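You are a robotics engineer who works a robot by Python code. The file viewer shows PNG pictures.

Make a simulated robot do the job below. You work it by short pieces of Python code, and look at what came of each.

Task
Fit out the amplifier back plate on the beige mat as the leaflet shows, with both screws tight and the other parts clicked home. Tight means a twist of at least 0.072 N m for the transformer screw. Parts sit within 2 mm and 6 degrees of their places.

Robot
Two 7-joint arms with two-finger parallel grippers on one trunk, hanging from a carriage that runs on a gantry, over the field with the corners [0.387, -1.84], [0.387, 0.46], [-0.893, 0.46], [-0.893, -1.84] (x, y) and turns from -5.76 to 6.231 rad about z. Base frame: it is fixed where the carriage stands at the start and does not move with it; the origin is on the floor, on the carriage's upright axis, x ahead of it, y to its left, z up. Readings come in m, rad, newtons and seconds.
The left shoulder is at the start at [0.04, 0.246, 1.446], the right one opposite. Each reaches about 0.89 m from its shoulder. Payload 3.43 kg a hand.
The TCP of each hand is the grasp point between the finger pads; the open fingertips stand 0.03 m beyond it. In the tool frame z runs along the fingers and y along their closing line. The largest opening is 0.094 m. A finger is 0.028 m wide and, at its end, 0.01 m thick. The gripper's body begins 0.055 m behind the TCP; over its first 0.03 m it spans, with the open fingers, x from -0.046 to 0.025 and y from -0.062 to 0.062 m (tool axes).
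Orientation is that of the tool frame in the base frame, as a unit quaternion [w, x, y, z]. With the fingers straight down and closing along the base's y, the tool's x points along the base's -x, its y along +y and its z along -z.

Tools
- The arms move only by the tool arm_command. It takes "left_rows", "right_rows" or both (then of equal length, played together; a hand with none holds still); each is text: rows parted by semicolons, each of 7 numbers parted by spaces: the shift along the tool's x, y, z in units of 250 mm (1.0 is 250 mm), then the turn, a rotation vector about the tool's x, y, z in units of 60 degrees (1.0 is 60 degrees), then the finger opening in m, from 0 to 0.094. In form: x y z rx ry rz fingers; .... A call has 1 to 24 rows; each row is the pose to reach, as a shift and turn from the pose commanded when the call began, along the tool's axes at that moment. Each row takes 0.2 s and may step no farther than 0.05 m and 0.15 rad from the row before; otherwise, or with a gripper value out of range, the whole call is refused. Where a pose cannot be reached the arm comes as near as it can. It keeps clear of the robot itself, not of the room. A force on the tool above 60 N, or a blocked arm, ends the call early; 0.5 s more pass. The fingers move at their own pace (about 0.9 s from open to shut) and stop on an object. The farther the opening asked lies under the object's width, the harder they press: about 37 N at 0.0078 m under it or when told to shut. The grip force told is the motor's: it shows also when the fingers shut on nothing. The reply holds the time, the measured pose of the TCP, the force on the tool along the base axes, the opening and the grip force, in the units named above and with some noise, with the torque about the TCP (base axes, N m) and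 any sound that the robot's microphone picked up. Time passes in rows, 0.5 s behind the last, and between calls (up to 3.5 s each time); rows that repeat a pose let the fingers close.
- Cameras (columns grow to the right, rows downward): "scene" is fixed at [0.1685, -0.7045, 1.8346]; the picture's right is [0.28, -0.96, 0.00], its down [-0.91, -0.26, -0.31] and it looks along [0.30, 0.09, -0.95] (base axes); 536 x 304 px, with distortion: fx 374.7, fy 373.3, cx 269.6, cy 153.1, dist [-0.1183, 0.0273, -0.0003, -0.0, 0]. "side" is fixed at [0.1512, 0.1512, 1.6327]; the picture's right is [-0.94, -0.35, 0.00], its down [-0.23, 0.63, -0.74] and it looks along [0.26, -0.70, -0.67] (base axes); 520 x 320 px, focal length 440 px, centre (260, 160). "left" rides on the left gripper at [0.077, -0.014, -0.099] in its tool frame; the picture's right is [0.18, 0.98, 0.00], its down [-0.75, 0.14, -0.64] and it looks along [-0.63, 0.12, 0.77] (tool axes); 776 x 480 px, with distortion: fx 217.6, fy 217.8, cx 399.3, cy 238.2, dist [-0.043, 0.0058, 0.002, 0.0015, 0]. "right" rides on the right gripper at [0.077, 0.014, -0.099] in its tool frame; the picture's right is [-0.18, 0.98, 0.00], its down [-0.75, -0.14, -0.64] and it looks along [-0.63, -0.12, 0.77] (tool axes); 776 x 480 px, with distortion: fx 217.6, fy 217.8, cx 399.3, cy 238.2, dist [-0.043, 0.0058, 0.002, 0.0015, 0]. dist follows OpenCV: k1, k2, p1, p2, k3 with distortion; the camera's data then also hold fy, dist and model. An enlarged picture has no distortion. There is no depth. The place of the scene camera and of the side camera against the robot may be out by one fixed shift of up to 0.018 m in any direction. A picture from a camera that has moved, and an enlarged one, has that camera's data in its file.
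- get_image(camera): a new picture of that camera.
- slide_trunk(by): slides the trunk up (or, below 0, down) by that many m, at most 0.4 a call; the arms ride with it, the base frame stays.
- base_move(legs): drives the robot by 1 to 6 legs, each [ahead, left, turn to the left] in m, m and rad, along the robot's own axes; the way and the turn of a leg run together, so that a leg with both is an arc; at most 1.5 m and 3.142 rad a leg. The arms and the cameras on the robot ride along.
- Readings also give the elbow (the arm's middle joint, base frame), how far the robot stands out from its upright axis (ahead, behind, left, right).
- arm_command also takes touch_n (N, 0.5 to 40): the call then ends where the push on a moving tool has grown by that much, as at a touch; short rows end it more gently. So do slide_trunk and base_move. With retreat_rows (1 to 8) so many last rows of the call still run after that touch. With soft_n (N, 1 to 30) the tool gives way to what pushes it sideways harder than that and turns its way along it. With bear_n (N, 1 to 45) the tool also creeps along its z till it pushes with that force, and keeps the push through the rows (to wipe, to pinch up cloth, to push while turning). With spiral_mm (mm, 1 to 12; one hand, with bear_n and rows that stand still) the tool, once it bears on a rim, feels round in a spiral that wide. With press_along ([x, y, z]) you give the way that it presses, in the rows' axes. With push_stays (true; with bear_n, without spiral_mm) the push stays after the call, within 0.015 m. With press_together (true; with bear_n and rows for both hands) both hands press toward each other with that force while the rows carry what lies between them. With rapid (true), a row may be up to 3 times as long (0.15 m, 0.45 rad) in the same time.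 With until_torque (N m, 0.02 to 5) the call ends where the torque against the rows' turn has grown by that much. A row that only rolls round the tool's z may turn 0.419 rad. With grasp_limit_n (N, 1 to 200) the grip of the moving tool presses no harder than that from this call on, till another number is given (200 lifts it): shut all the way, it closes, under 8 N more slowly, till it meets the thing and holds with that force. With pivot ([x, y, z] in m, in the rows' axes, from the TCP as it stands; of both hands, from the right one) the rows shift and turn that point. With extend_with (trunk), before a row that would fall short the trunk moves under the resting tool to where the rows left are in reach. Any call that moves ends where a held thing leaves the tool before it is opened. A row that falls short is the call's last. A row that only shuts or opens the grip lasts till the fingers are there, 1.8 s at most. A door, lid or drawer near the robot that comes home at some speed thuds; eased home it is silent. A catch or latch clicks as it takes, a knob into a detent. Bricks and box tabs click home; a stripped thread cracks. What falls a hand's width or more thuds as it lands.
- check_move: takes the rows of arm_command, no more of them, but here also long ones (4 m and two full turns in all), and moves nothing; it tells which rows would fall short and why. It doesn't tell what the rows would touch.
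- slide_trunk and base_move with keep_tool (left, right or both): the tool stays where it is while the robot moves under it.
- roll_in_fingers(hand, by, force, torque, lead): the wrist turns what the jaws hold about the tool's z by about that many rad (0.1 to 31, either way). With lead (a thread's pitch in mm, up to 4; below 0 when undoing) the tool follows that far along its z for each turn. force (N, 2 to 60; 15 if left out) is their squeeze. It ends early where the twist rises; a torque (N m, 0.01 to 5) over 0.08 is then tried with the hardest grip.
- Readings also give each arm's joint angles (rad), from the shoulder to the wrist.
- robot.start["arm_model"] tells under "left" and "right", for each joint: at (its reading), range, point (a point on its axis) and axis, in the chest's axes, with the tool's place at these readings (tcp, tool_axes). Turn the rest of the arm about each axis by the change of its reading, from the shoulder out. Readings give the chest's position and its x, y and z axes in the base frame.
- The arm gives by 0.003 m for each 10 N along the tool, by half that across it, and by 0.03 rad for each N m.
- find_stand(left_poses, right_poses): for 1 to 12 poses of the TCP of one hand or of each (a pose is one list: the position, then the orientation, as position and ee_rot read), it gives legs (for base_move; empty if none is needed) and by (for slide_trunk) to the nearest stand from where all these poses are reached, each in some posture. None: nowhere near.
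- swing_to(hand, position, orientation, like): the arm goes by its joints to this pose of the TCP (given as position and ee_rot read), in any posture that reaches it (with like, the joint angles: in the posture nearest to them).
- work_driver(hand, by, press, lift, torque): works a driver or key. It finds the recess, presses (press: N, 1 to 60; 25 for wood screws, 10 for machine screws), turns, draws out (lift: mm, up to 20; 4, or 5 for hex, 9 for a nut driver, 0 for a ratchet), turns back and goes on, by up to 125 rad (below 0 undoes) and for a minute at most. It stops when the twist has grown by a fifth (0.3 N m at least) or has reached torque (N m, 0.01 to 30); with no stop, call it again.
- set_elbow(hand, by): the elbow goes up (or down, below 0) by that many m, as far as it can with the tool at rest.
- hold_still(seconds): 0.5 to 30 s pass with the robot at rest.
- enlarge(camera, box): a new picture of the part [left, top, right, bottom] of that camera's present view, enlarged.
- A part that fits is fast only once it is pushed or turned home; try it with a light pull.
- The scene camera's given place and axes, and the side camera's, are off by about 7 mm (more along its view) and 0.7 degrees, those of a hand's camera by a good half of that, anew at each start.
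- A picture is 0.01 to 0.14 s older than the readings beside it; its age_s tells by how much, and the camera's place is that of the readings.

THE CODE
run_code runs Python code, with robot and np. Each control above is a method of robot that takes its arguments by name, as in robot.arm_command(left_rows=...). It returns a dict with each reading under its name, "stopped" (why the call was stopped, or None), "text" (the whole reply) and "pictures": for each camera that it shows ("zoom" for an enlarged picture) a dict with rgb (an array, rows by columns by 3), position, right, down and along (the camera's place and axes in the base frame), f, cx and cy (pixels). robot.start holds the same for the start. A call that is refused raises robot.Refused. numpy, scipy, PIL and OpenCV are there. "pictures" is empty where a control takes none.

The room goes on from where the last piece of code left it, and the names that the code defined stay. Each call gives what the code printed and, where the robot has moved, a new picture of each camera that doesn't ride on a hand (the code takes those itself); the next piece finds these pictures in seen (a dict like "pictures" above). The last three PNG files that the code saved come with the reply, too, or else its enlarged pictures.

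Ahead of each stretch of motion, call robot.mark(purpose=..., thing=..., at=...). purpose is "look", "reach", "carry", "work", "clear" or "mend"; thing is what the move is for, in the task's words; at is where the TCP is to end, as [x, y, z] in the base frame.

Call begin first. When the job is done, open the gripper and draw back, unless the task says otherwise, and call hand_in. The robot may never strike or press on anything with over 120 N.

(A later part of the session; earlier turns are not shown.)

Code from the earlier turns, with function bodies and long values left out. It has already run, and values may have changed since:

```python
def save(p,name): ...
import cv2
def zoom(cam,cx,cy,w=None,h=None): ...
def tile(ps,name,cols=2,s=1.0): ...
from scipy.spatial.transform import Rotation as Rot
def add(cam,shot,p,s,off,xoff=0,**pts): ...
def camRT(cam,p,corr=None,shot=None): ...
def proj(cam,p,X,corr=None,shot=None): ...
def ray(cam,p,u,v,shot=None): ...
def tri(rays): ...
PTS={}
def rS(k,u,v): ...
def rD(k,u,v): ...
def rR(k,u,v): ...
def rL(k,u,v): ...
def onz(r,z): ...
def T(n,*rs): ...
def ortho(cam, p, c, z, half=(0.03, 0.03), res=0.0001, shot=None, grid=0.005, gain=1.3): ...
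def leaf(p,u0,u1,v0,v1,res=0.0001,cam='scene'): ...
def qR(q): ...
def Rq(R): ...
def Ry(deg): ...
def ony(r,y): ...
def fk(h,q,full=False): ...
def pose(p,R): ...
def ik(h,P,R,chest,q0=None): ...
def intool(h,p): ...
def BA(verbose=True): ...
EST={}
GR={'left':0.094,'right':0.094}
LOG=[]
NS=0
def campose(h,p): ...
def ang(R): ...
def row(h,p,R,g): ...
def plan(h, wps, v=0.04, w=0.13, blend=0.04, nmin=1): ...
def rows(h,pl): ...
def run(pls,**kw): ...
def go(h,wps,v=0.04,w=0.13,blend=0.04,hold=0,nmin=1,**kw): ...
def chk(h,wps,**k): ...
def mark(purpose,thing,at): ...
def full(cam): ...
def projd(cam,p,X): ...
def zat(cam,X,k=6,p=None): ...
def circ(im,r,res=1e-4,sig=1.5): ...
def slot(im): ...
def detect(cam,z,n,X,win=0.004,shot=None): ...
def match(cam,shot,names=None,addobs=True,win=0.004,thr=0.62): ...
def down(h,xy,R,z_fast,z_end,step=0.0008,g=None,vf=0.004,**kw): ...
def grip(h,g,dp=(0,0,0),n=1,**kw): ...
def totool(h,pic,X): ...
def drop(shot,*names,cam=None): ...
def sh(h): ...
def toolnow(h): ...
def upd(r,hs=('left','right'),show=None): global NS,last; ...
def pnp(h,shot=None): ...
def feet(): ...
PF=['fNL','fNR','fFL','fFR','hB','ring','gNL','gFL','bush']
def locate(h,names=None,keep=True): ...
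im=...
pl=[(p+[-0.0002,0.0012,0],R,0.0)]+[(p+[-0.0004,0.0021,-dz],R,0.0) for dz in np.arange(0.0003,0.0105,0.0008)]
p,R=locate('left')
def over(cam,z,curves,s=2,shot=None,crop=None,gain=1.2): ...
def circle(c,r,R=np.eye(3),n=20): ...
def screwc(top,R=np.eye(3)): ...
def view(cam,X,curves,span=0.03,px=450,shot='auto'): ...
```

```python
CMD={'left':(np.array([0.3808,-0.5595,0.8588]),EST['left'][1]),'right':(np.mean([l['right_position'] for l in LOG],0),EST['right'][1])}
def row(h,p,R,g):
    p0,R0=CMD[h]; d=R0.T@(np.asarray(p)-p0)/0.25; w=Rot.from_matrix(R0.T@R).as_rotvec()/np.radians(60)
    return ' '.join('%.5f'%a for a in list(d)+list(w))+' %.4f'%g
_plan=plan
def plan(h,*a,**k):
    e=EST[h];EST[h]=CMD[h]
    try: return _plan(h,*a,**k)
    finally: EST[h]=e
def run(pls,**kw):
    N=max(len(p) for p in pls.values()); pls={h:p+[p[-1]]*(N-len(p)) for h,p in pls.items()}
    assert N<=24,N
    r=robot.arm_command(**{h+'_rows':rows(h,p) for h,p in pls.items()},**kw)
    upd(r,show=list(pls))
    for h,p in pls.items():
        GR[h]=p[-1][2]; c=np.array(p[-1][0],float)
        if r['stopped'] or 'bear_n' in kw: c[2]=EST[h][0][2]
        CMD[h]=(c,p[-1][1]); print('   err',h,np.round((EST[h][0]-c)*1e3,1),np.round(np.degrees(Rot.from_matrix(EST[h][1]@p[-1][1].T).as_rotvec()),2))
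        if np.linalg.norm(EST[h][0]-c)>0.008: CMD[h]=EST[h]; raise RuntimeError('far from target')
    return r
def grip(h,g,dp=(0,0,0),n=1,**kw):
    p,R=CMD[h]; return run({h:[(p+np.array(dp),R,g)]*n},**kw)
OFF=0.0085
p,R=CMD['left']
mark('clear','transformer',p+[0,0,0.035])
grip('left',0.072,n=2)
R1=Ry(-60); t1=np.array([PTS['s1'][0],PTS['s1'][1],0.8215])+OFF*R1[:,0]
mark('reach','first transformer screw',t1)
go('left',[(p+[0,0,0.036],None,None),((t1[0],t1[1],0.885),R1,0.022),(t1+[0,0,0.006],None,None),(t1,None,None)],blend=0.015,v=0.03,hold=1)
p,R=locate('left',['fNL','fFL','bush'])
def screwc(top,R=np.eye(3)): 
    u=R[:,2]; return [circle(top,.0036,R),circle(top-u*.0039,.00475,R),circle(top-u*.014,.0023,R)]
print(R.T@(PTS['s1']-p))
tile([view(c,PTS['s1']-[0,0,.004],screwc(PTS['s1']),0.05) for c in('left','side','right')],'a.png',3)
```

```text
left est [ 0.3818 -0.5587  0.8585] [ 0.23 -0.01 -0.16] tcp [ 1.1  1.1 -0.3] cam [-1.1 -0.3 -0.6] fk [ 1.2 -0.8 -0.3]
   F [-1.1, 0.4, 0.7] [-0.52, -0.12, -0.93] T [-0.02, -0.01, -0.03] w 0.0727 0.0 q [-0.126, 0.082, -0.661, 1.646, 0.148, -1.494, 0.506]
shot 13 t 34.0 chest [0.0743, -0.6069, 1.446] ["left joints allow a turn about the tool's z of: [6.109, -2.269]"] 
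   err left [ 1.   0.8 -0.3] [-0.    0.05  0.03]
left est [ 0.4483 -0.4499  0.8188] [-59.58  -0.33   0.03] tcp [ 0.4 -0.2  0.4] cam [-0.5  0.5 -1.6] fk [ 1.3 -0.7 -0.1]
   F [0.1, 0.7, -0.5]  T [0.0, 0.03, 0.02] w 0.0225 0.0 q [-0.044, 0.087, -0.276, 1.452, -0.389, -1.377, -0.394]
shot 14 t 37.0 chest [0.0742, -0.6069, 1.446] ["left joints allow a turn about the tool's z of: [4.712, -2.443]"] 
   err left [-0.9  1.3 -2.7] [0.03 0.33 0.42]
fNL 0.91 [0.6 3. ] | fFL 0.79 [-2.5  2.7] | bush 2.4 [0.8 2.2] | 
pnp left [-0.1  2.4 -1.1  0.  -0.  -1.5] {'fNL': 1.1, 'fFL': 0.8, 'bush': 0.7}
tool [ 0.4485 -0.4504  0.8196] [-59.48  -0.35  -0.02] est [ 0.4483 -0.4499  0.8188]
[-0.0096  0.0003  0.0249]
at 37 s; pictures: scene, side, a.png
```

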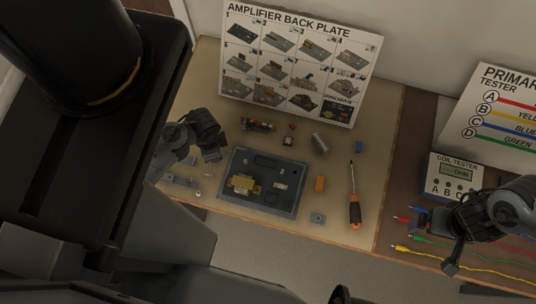

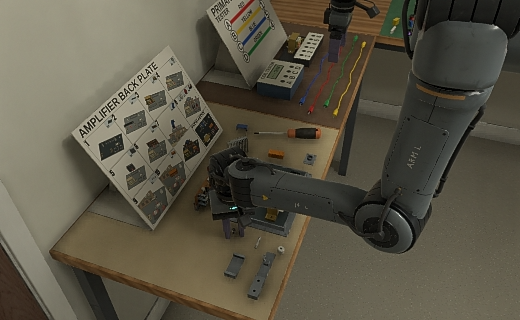

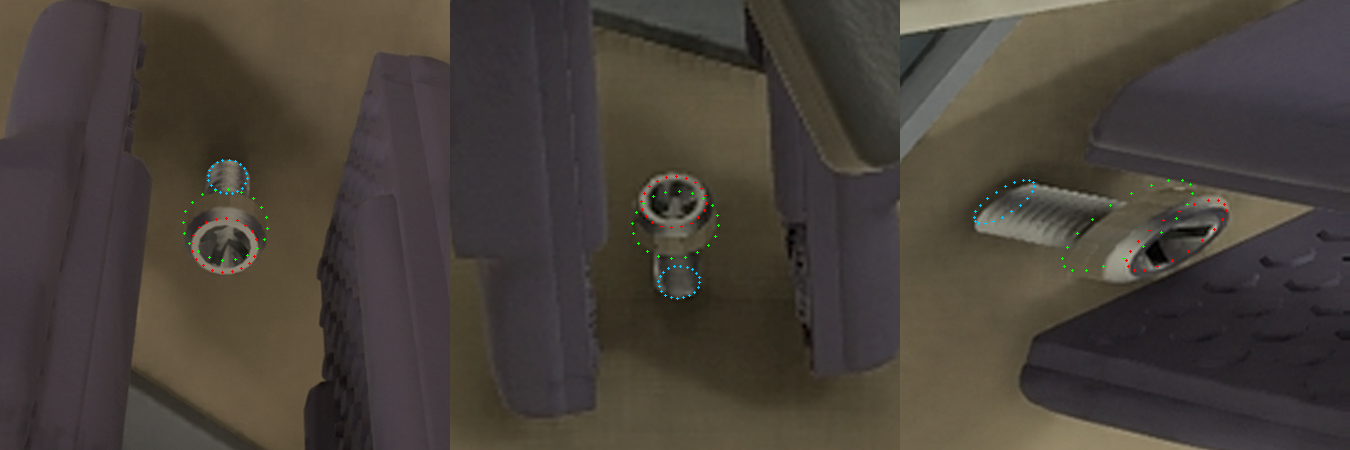

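```python
grip('left',0.0,-0.0007*R1[:,0]+0.0002*R1[:,1]+[0,0,0.0006],n=7,grasp_limit_n=7.5)
p,R=locate('left',['fNL','fFL','bush'])
print(R.T@(PTS['s1']-p))
tile([view(c,PTS['s1']-[0,0,.004],screwc(PTS['s1']),0.04) for c in('left','side','right')],'a.png',3)
```

```text
left est [ 0.4492 -0.4501  0.8207] [-59.64  -0.22   0.01] tcp [0.5 0.7 0.3] cam [ 0.2  0.6 -0.5] fk [ 0.9 -1.3 -0.5]
   F [0.1, 0.1, -0.2] [-0.02, 0.17, -0.17] T [0.01, 0.0, -0.06] w 0.0078 23.6 q [-0.044, 0.086, -0.276, 1.456, -0.391, -1.381, -0.394]
shot 15 t 39.8 chest [0.0743, -0.6069, 1.446] ["left joints allow a turn about the tool's z of: [4.712, -2.443]"] 
   err left [-0.6  1.6 -1.4] [0.01 0.22 0.36]
fNL 0.91 [0.9 2.6] | fFL 0.3 X | bush 2.44 [1.1 2.3] | 
pnp left [-1.6  1.4 -0.1  0.1  0.7 -1.2] {'fNL': 0.3, 'bush': 0.3}
tool [ 0.4489 -0.4512  0.8212] [-59.52  -0.14   0.02] est [ 0.4492 -0.4501  0.8207]
[-0.0087  0.0003  0.0265]
at 40 s; pictures: scene, side, a.png
```

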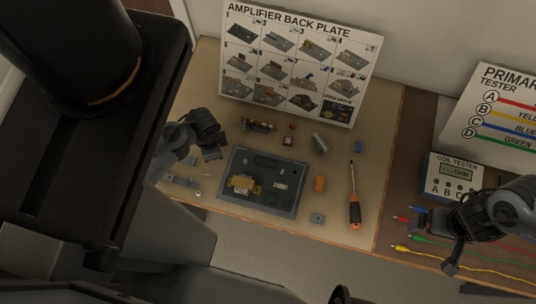

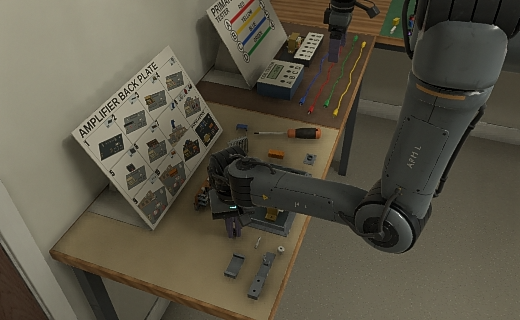

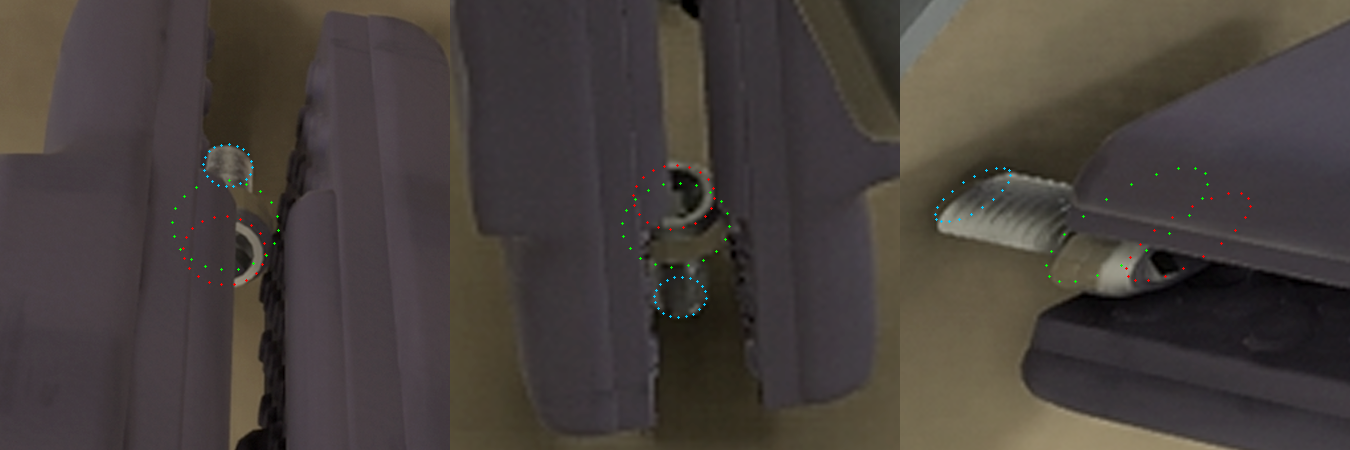

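```python
SC=np.array([-0.0087,0.0001,0.0265])
R2=Ry(-90); t2=np.array([PTS['hL'][0],PTS['hL'][1]+0.0087,0.8475])
mark('carry','first transformer screw',(t2[0],t2[1],0.837))
p,R=CMD['left']
go('left',[((p[0]-0.005,p[1],0.857),None,None),(t2+[0,0.012,0.008],R2,None),(t2+[0,0.001,0.002],None,None),(t2,None,None)],blend=0.02,v=0.02,hold=1)
p,R=locate('left',['fNL','fFL','bush'])
match('right',NS,['fNR','fFR','hB','gFL','gNR','ring']);pnp('right');drop(NS,*PTS,cam='right')
def showscrew(hh,p,R,cams=('left','side','scene')):
    top=p+R@SC; tip=top+R[:,2]*0.014; print('tip-hole',(tip-PTS[hh])*1e3)
    tile([view(c,tip,screwc(top,-R)+[circle(PTS[hh]+[0,0,.0049],.00325)],0.04) for c in cams],'a.png',3); return tip
tip=showscrew('hL',p,R)
```

```text
left est [ 0.3799 -0.5115  0.8458] [-89.51  -0.1    0.14] tcp [-1.2  0.3 -0.2] cam [ 0.8  0.2 -0.3] fk [ 1.5 -1.  -0.2]
   F [-0.2, -0.5, -0.1]  T [0.01, -0.02, -0.04] w 0.0078 22.3 q [-0.134, 0.147, -0.468, 1.646, -0.569, -1.443, -0.529]
shot 16 t 41.9 chest [0.0743, -0.6069, 1.446] ["left joints allow a turn about the tool's z of: [4.538, -3.665]"] 
   err left [-0.7  1.5 -1.7] [0.14 0.1  0.49]
fNL 0.91 [0.9 1.5] | fFL 0.86 [0.2 1.2] | bush 2.43 [1.  1.2] | 
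pnp left [-0.8  1.2 -0.  -0.5  0.  -1.6] {'fNL': 0.2, 'fFL': 0.1, 'bush': 0.1}
tool [ 0.38   -0.5123  0.8463] [-89.42  -0.13   0.03] est [ 0.3799 -0.5115  0.8458]
fNR 0.94 [0.5 0.2] | fFR 0.89 [0.3 0. ] | hB 1.62 [0.5 0.1] | gFL 0.92 [0.4 0.2] | gNR 0.93 [0.4 0.2] | ring 2.19 [0.5 0.2] | 
pnp right [-0.3 -0.1 -0.3 -0.1  0.2 -0.4] {'fNR': 0.2, 'fFR': 0.3, 'hB': 0.1, 'gFL': 0.2, 'gNR': 0.1, 'ring': 0.3}
tip-hole [-0.5494  0.6597  9.5492]
at 42 s; pictures: scene, side, a.png
```

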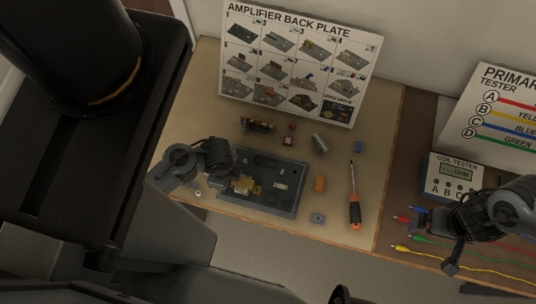

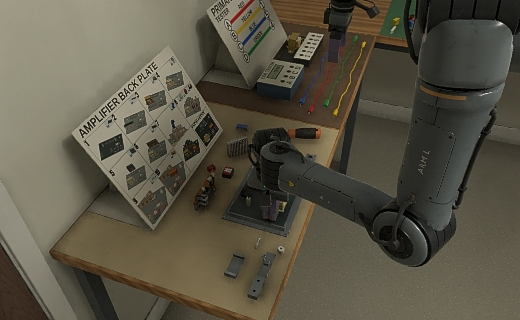

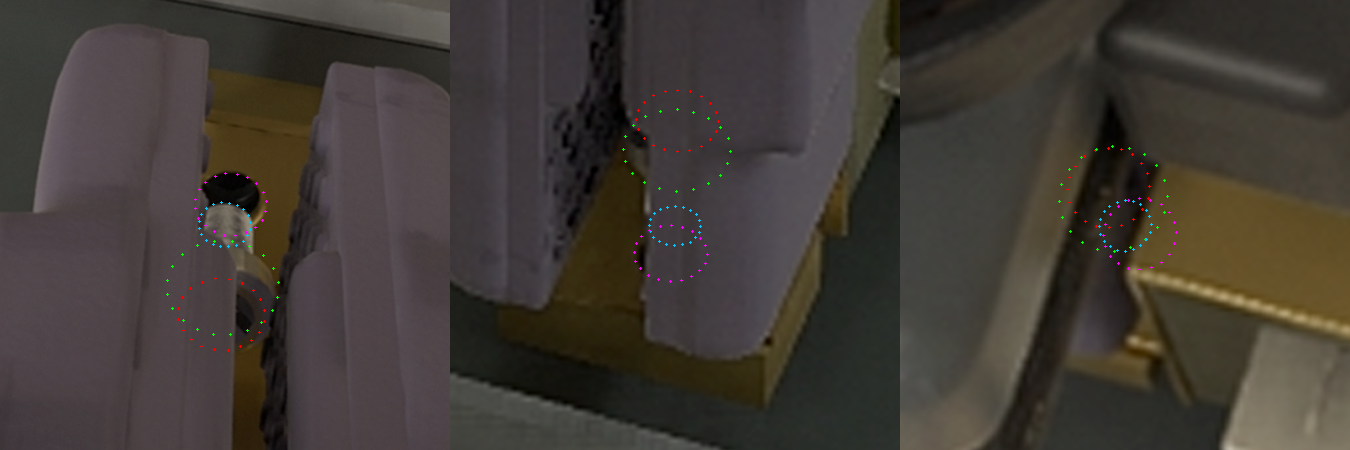

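```python
def lower(h,dxy,dzs,R=None,**kw):
    p,R0=CMD[h]; return run({h:[(p+[dxy[0],dxy[1],-dz],R0 if R is None else R,GR[h]) for dz in dzs]},**kw)
lower('left',(0.0002,-0.0001),[0.001,0.0025]+list(np.arange(0.0035,0.015,0.0007)),touch_n=2.5)
p,R=locate('left',['fNL','fFL','bush'])
tip=showscrew('hL',p,R)
```

```text
left est [ 0.3813 -0.5122  0.834 ] [-90.03  -0.08   0.12] tcp [-0.5  0.1  1.2] cam [ 0.6 -0.9 -0.9] fk [ 1.3 -0.4 -0.5]
   F [-0.3, 0.7, -0.1]  T [-0.02, 0.04, 0.0] w 0.0078 22.2 q [-0.112, 0.162, -0.497, 1.602, -0.553, -1.405, -0.525]
shot 17 t 46.1 chest [0.0743, -0.6069, 1.446] ["left joints allow a turn about the tool's z of: [4.538, -3.316]", "stopped in row 18 (left hand): the force on the tool changed by as much as was asked; the commanded pose now lies on the row's line, as far along as the tool got"] 
   err left [0.5 0.9 0. ] [ 0.12  0.08 -0.03]
fNL 0.92 [1.3 0.8] | fFL 0.85 [0.2 0.3] | bush 2.47 [1.5 0.3] | 
pnp left [-0.9  0.7 -0.9 -0.1 -0.  -2.7] {'fNL': 0.5, 'fFL': 0.2, 'bush': 0.3}
tool [ 0.381  -0.5132  0.8343] [-89.91  -0.17   0.04] est [ 0.3813 -0.5122  0.834 ]
tip-hole [ 0.4084 -0.2577 -2.4421]
at 46 s; pictures: scene, side, a.png
```

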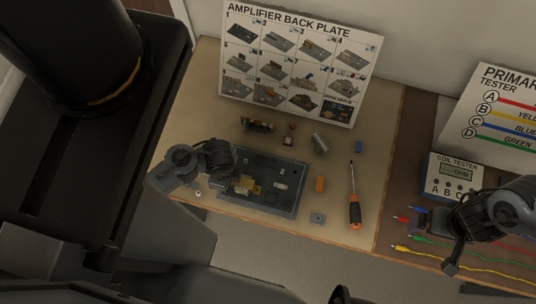

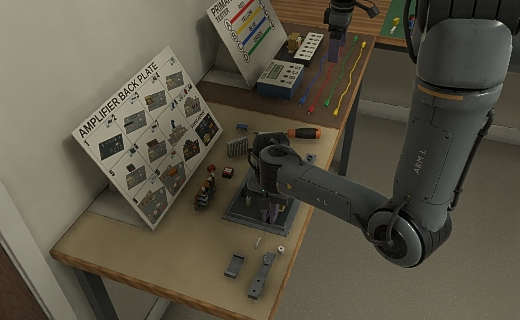

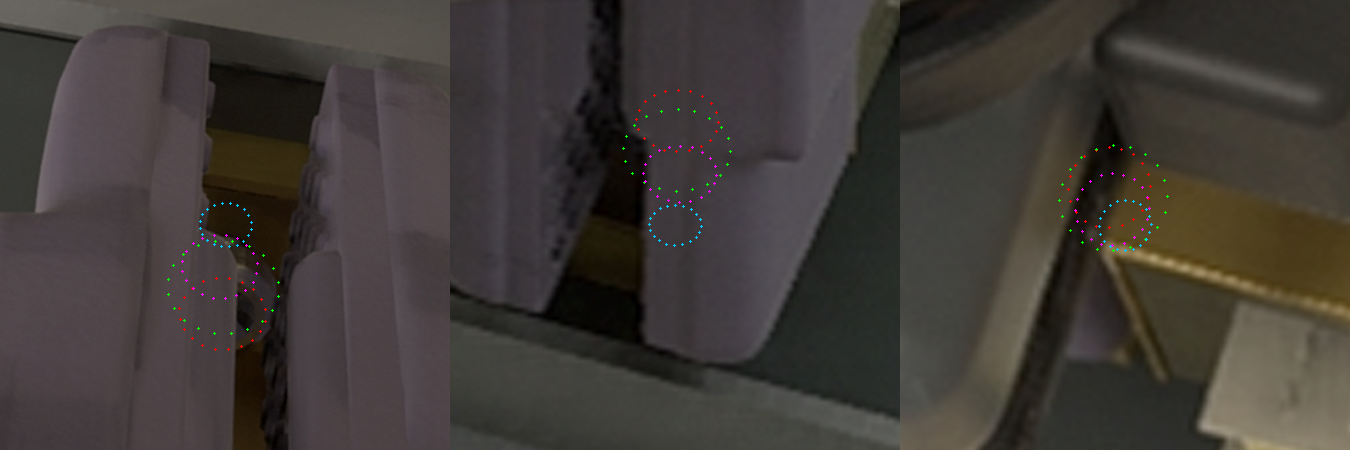

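```python
p,R=CMD['left']
mark('clear','first transformer screw',p+[0,0.01,0.025])
grip('left',0.02,(0,0,0.0004),n=3)
R1=Ry(0); t1=np.array([PTS['s2'][0],PTS['s2'][1],0.8252])+OFF*R1[:,0]
mark('reach','second transformer screw',t1)
go('left',[(p+[0,0.001,0.012],None,0.022),(p+[-0.003,0.025,0.026],None,None),(t1+[0,0,0.024],R1,None),(t1+[0,0,0.005],None,None)],blend=0.012,v=0.025)
lower('left',(0,0),[0.0025,0.005,0.005],touch_n=3)
p,R=locate('left',['fNL','fFL','bush'])
print(R.T@(PTS['s2']-p))
X=PTS['hL']+[0,0,0.0116]
tile([view(c,PTS['s2']-[0,0,.004],screwc(PTS['s2']),0.05) for c in('left','side','right')]+[view(c,X,screwc(X),0.03) for c in('left','side','scene')],'a.png',3)
```

```text
left est [ 0.3807 -0.5117  0.8347] [-90.1   -0.11   0.09] tcp [-0.3 -0.2 -0.3] cam [ 0.3 -0.1  0.1] fk [ 1.4 -0.5 -0.3]
   F [-0.9, 0.7, 0.1] [0.07, 0.12, 0.46] T [0.02, -0.01, 0.01] w 0.0198 0.1 q [-0.115, 0.162, -0.494, 1.607, -0.557, -1.407, -0.527]
shot 18 t 47.2 chest [0.0743, -0.6069, 1.446] ["left joints allow a turn about the tool's z of: [4.538, -3.316]"] 
   err left [-0.1  1.3  0.3] [ 0.09  0.11 -0.1 ]
left est [ 0.349  -0.4083  0.831 ] [ 0.12 -0.32 -0.15] tcp [0.5 1.1 0.5] cam [-0.5 -0.7 -0.2] fk [ 1.4 -0.9 -0.3]
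   F [-0.3, 0.3, -0.5]  T [-0.05, 0.0, 0.0] w 0.0232 0.1 q [-0.391, 0.073, -0.195, 1.773, 0.021, -1.381, 0.173]
shot 19 t 50.8 chest [0.0743, -0.6069, 1.446] ["left joints allow a turn about the tool's z of: [5.76, -1.745]"] 
   err left [-1.1  0.5  0.8] [-0.15  0.32  0.12]
left est [ 0.3499 -0.4079  0.8256] [ 0.   -0.25 -0.13] tcp [ 0.6 -0.1 -0. ] cam [0.7 0.  0.4] fk [ 0.8 -0.9 -0.3]
   F [-0.2, 0.1, -0.5]  T [0.0, 0.0, -0.02] w 0.0232 0.1 q [-0.386, 0.072, -0.194, 1.754, 0.019, -1.367, 0.171]
shot 20 t 51.6 chest [0.0743, -0.6069, 1.446] ["left joints allow a turn about the tool's z of: [5.76, -1.745]"] 
   err left [-0.2  0.8  0.4] [-0.13  0.25  0.  ]
fNL 0.92 [0.4 1. ] | fFL 0.37 X | bush 2.2 [0.4 0.9] | 
pnp left [-0.7 -0.3 -0.5  0.3 -0.5 -0.1] {'fNL': 0.0, 'bush': 0.0}
tool [ 0.3501 -0.4087  0.8262] [ 0.05 -0.19 -0.18] est [ 0.3499 -0.4079  0.8256]
[-0.0086  0.0001  0.0272]
at 52 s; pictures: scene, side, a.png
```

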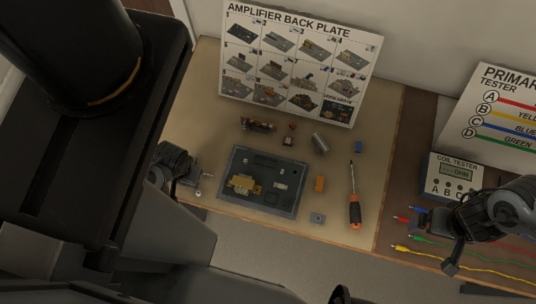

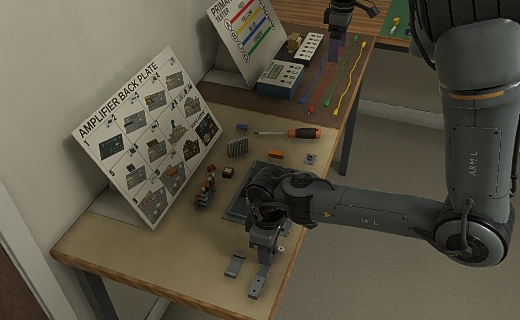

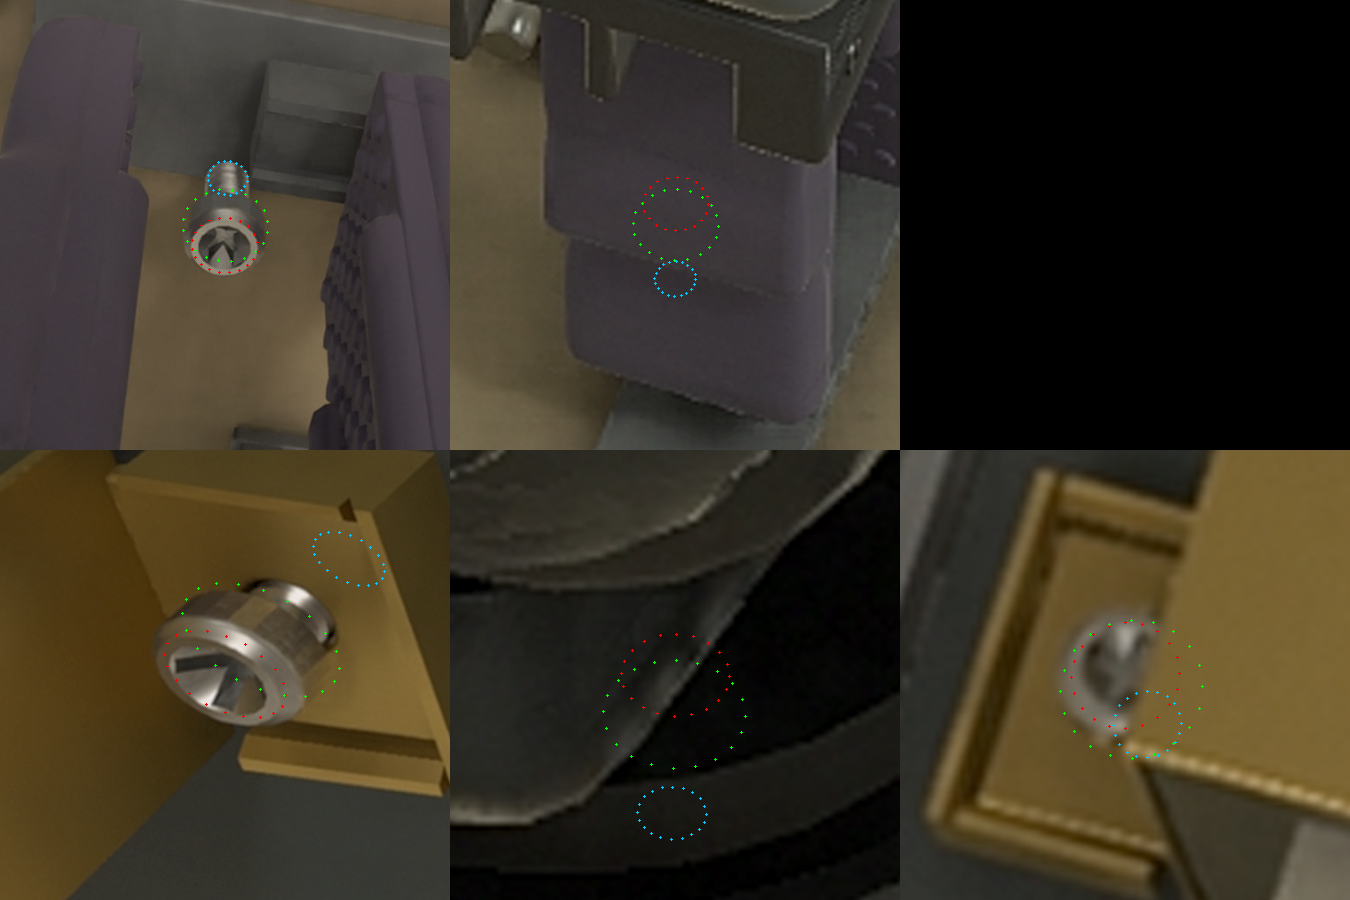

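```python
grip('left',0.0,[0,0,-0.0008],n=7,grasp_limit_n=7.5)
p,R=locate('left',['fNL','fFL','bush'])
print(R.T@(PTS['s2']-p))
tile([view(c,PTS['s2']-[0,0,.004],screwc(PTS['s2']),0.04) for c in('left','scene')],'a.png',3)
R2=Ry(90); t2=np.array([PTS['hR'][0],PTS['hR'][1]-0.0086,0.8475])
p0=CMD['left'][0]
wp=[((p0[0],p0[1],0.85),None,None),((0.365,-0.48,0.905),Ry(35),None),(t2+[0,-0.014,0.058],R2,None),(t2+[0,-0.010,0.012],None,None),(t2+[0,-0.001,0.002],None,None),(t2,None,None)]
chk('left',wp,blend=0.015,v=0.025)
```

```text
left est [ 0.3504 -0.4084  0.8244] [ 0.05 -0.19 -0.11] tcp [ 0.5 -0.5 -0.9] cam [-1.1 -1.  -0.4] fk [ 1.4 -0.2  0.4]
   F [0.1, -0.3, 1.3] [0.08, -0.13, -0.28] T [0.0, -0.01, 0.01] w 0.0082 9.0 q [-0.384, 0.072, -0.194, 1.751, 0.021, -1.363, 0.171]
shot 21 t 54.4 chest [0.0743, -0.6069, 1.446] ["left joints allow a turn about the tool's z of: [5.76, -1.745]"] 
   err left [ 0.3  0.4 -0. ] [-0.11  0.19  0.05]
fNL 0.9 [-1.3  0.2] | fFL 0.37 X | bush 2.27 [-1.4 -0.3] | 
pnp left [ 0.4  1.5 -0.4 -0.3 -0.4  0.7] {'fNL': 0.3, 'bush': 0.3}
tool [ 0.3501 -0.4089  0.8253] [ 0.06 -0.17 -0.09] est [ 0.3504 -0.4084  0.8244]
[-0.0086  0.0002  0.0264]
17 every row is in reach
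at 54 s; pictures: scene, side, a.png
```

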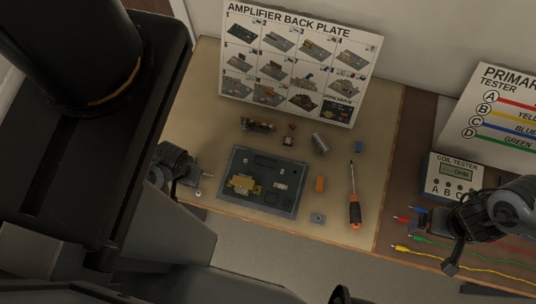

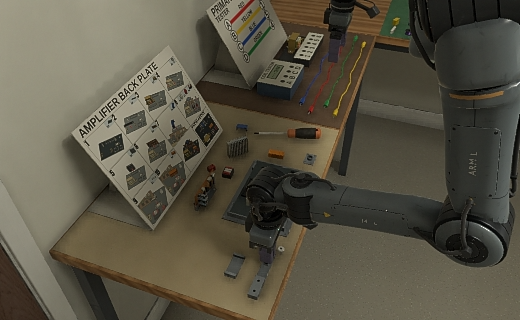

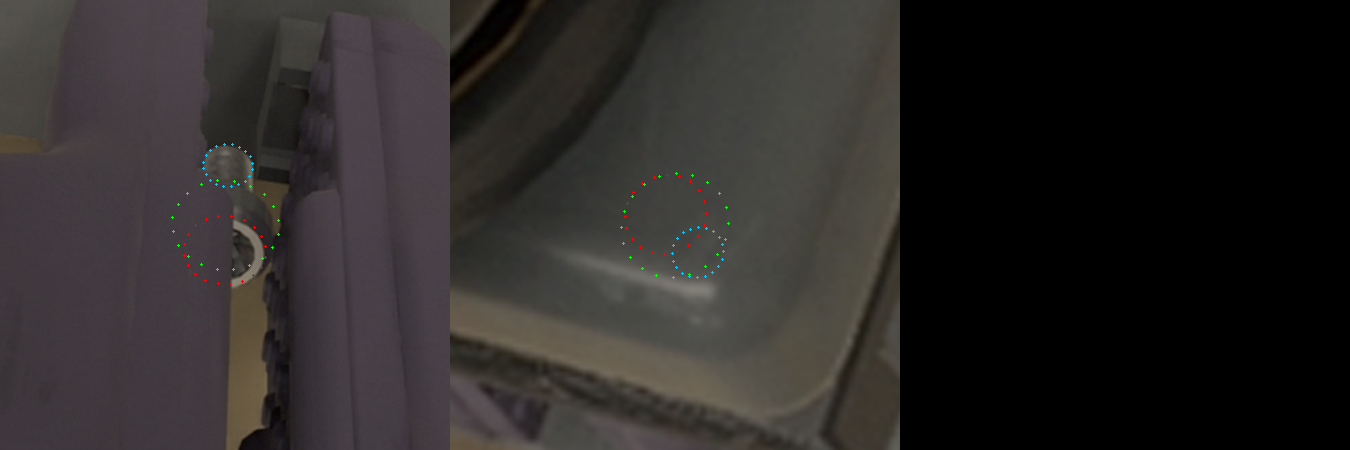

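```python
SC=np.array([-0.0086,0.0001,0.0264])
mark('carry','second transformer screw',(t2[0],t2[1],0.8345))
go('left',wp,blend=0.015,v=0.025,hold=1)
p,R=locate('left',['fNR','fFR','hB','ring','gNL','gFL','fNL'])
match('right',NS,['fNR','fFR','hB','gFL','gNR','ring']);pnp('right');drop(NS,*PTS,cam='right')
tip=showscrew('hR',p,R,('left','right','scene'))
```

```text
left est [ 0.3821 -0.6044  0.847 ] [89.95 -0.25  0.2 ] tcp [-0.3 -0.7  0.2] cam [ 0.6  0.  -0.5] fk [ 1.  -0.4  0.1]
   F [0.3, -0.3, 0.0]  T [-0.01, 0.01, 0.0] w 0.0082 9.1 q [-0.065, -0.073, -0.789, 1.459, 0.771, -1.431, 1.576]
shot 22 t 58.2 chest [0.0743, -0.6069, 1.446] ["left joints allow a turn about the tool's z of: [6.283, -0.524]"] 
   err left [ 1.4  1.7 -0.5] [ 0.2   0.25 -0.05]
fNR 0.62 X | hB 1.59 [-0.   0.7] | fNL 0.59 X | 
pnp left [ 0.1 -0.4 -0.4  0.3 -0.1  0.1] {'hB': 0.0}
tool [ 0.3828 -0.605   0.8465] [90.   -0.27  0.14] est [ 0.3821 -0.6044  0.847 ]
fNR 0.93 [0.5 0.1] | fFR 0.88 [ 0.3 -0.1] | hB 1.53 [ 0.6 -0.2] | gFL 0.94 [0.5 0. ] | gNR 0.93 [0.5 0.1] | ring 2.18 [0.5 0.1] | 
pnp right [-0.3 -0.3 -0.3 -0.4  0.7 -0.7] {'fNR': 0.3, 'fFR': 0.6, 'hB': 0.9, 'gFL': 0.2, 'gNR': 0.2, 'ring': 0.2}
tip-hole [1.7226 1.2057 9.8831]
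at 58 s; pictures: scene, side, a.png
```

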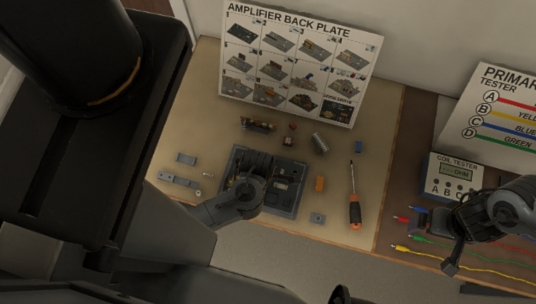

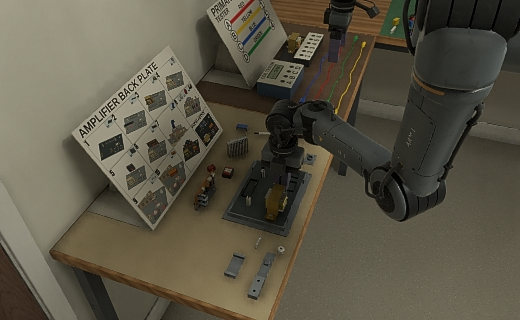

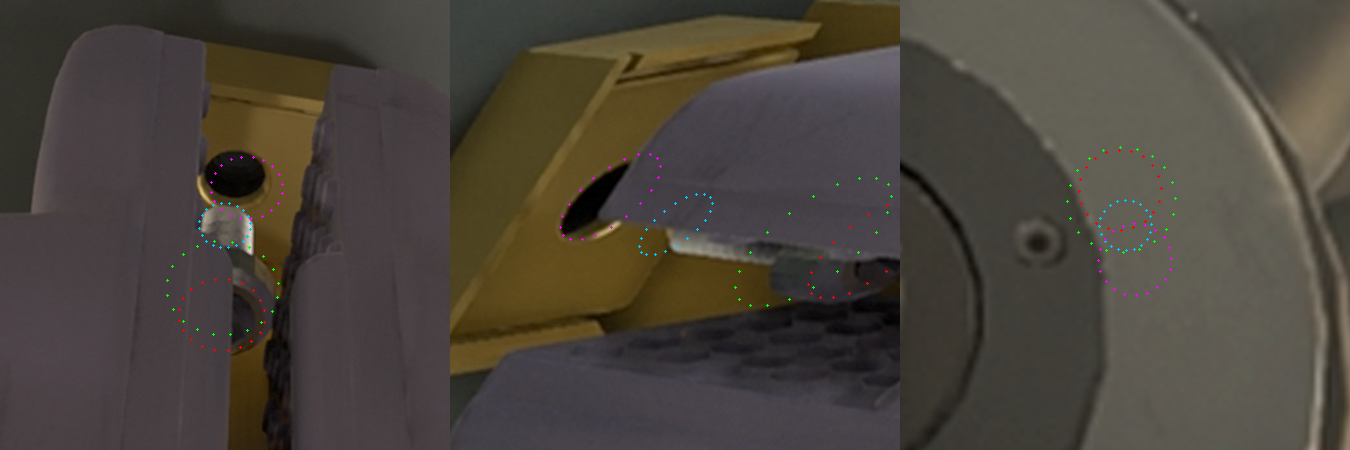

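```python
PTS['trR']=PTS['hR']+[0.0001,0.0002,0.0049]
p,R=locate('left',['trR']); drop(NS,'trR')
tip=showscrew('hR',p,R,('left','right'))
tile([full('left')],'b.png')
```

```text
trR 1.21 [ 0.9 -0.2] | 
pnp left [ 0.7  0.6 -1.5  0.1  0.5 -0.3] {'hB': 0.1, 'trR': 0.2}
tool [ 0.382  -0.6051  0.848 ] [90.04 -0.28  0.16] est [ 0.3821 -0.6044  0.847 ]
tip-hole [ 0.9848  1.1902 11.4115]
at 58 s; pictures: a.png, b.png
```

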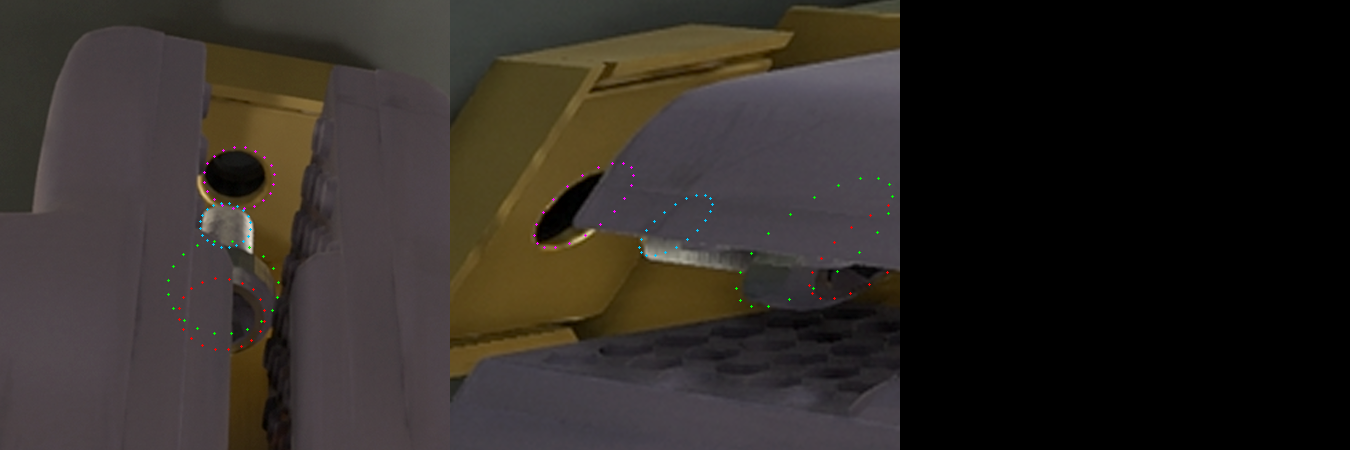

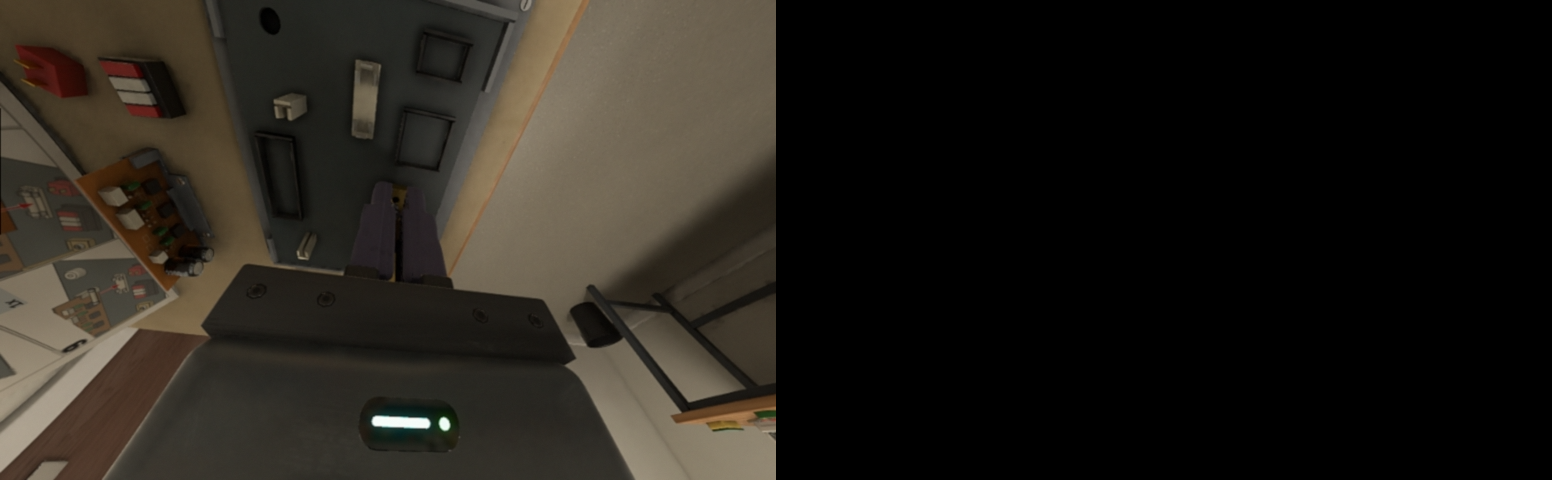

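```python
lower('left',(-0.0002,-0.0005),[0.001,0.002,0.003,0.004,0.0048],touch_n=2.5)
p,R=locate('left',['trR','hB']); drop(NS,'trR','hB')
match('right',NS,['fNR','fFR','hB','gFL','gNR','ring']);pnp('right');drop(NS,*PTS,cam='right')
tip=showscrew('hR',p,R,('left','right'))
```

```text
left est [ 0.3809 -0.6064  0.8422] [89.95 -0.18  0.21] tcp [0.  0.7 0.1] cam [ 0.2  0.4 -0.4] fk [ 1.  -1.2  0.1]
   F [0.4, -0.9, 0.9]  T [-0.01, -0.02, 0.02] w 0.0082 9.1 q [-0.07, -0.086, -0.78, 1.44, 0.763, -1.412, 1.576]
shot 23 t 59.7 chest [0.0743, -0.6069, 1.446] ["left joints allow a turn about the tool's z of: [6.283, -0.349]"] 
   err left [ 0.3  0.3 -0.5] [ 0.21  0.18 -0.05]
trR 0.77 [0.  1.7] | hB 1.64 [0.1 1. ] | 
pnp left [ 0.2 -1.1 -0.2  1.1  0.9 -1.6] {'trR': 0.3, 'hB': 0.2}
tool [ 0.381  -0.6071  0.8412] [90.12 -0.18  0.15] est [ 0.3809 -0.6064  0.8422]
fNR 0.93 [0.4 0.1] | fFR 0.9 [ 0.2 -0.1] | hB 1.56 [ 0.5 -0.1] | gFL 0.93 [0.4 0.1] | gNR 0.93 [0.4 0.1] | ring 2.2 [0.4 0.2] | 
pnp right [-0.3 -0.2 -0.2 -0.4  0.7 -0.7] {'fNR': 0.2, 'fFR': 0.5, 'hB': 0.7, 'gFL': 0.0, 'gNR': 0.2, 'ring': 0.4}
tip-hole [ 0.0249 -0.8477  4.5963]
at 60 s; pictures: scene, side, a.png
```

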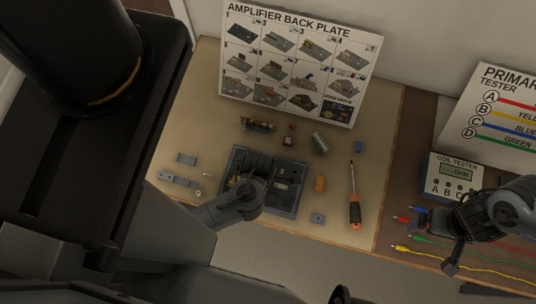

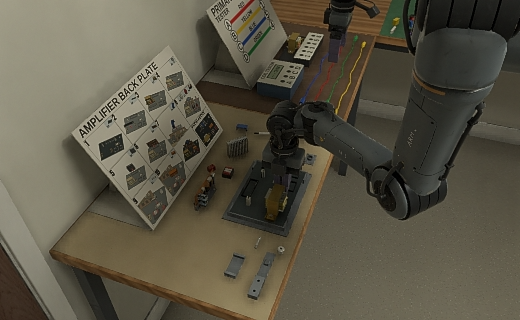

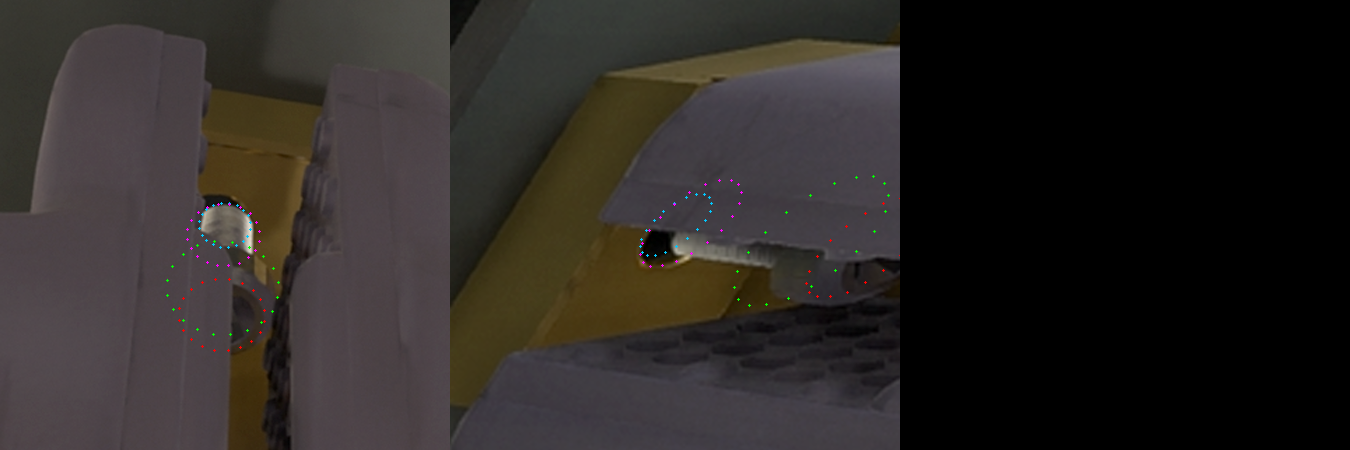

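```python
lower('left',(0,0.0001),list(np.arange(0.001,0.0125,0.0007)),touch_n=2.5)
p,R=EST['left']
tip=showscrew('hR',p,R,('left','right'))
# driver geometry for the next step
dz=[zat('right',(0.40,-0.876,0.795),4),zat('scene',(0.40,-0.876,0.795)),zat('side',(0.40,-0.876,0.795)),zat('side',(0.50,-0.85,0.79))]
tile(dz,'b.png',2,1)
```

```text
left est [ 0.3808 -0.606   0.834 ] [89.89 -0.13  0.22] tcp [0.2 0.4 0.9] cam [-0.2 -0.6 -0.7] fk [ 1.1 -0.5 -0.1]
   F [0.5, -0.2, 0.9]  T [-0.03, -0.02, -0.04] w 0.0082 9.0 q [-0.079, -0.101, -0.754, 1.414, 0.742, -1.381, 1.571]
shot 24 t 62.9 chest [0.0743, -0.6068, 1.446] ["left joints allow a turn about the tool's z of: [6.283, -0.349]", "stopped in row 13 (left hand): the force on the tool changed by as much as was asked; the commanded pose now lies on the row's line, as far along as the tool got"] 
   err left [0.2 0.5 0. ] [ 0.22  0.13 -0.11]
tip-hole [-0.1823  0.2699 -2.5538]
at 63 s; pictures: scene, side, a.png, b.png
```

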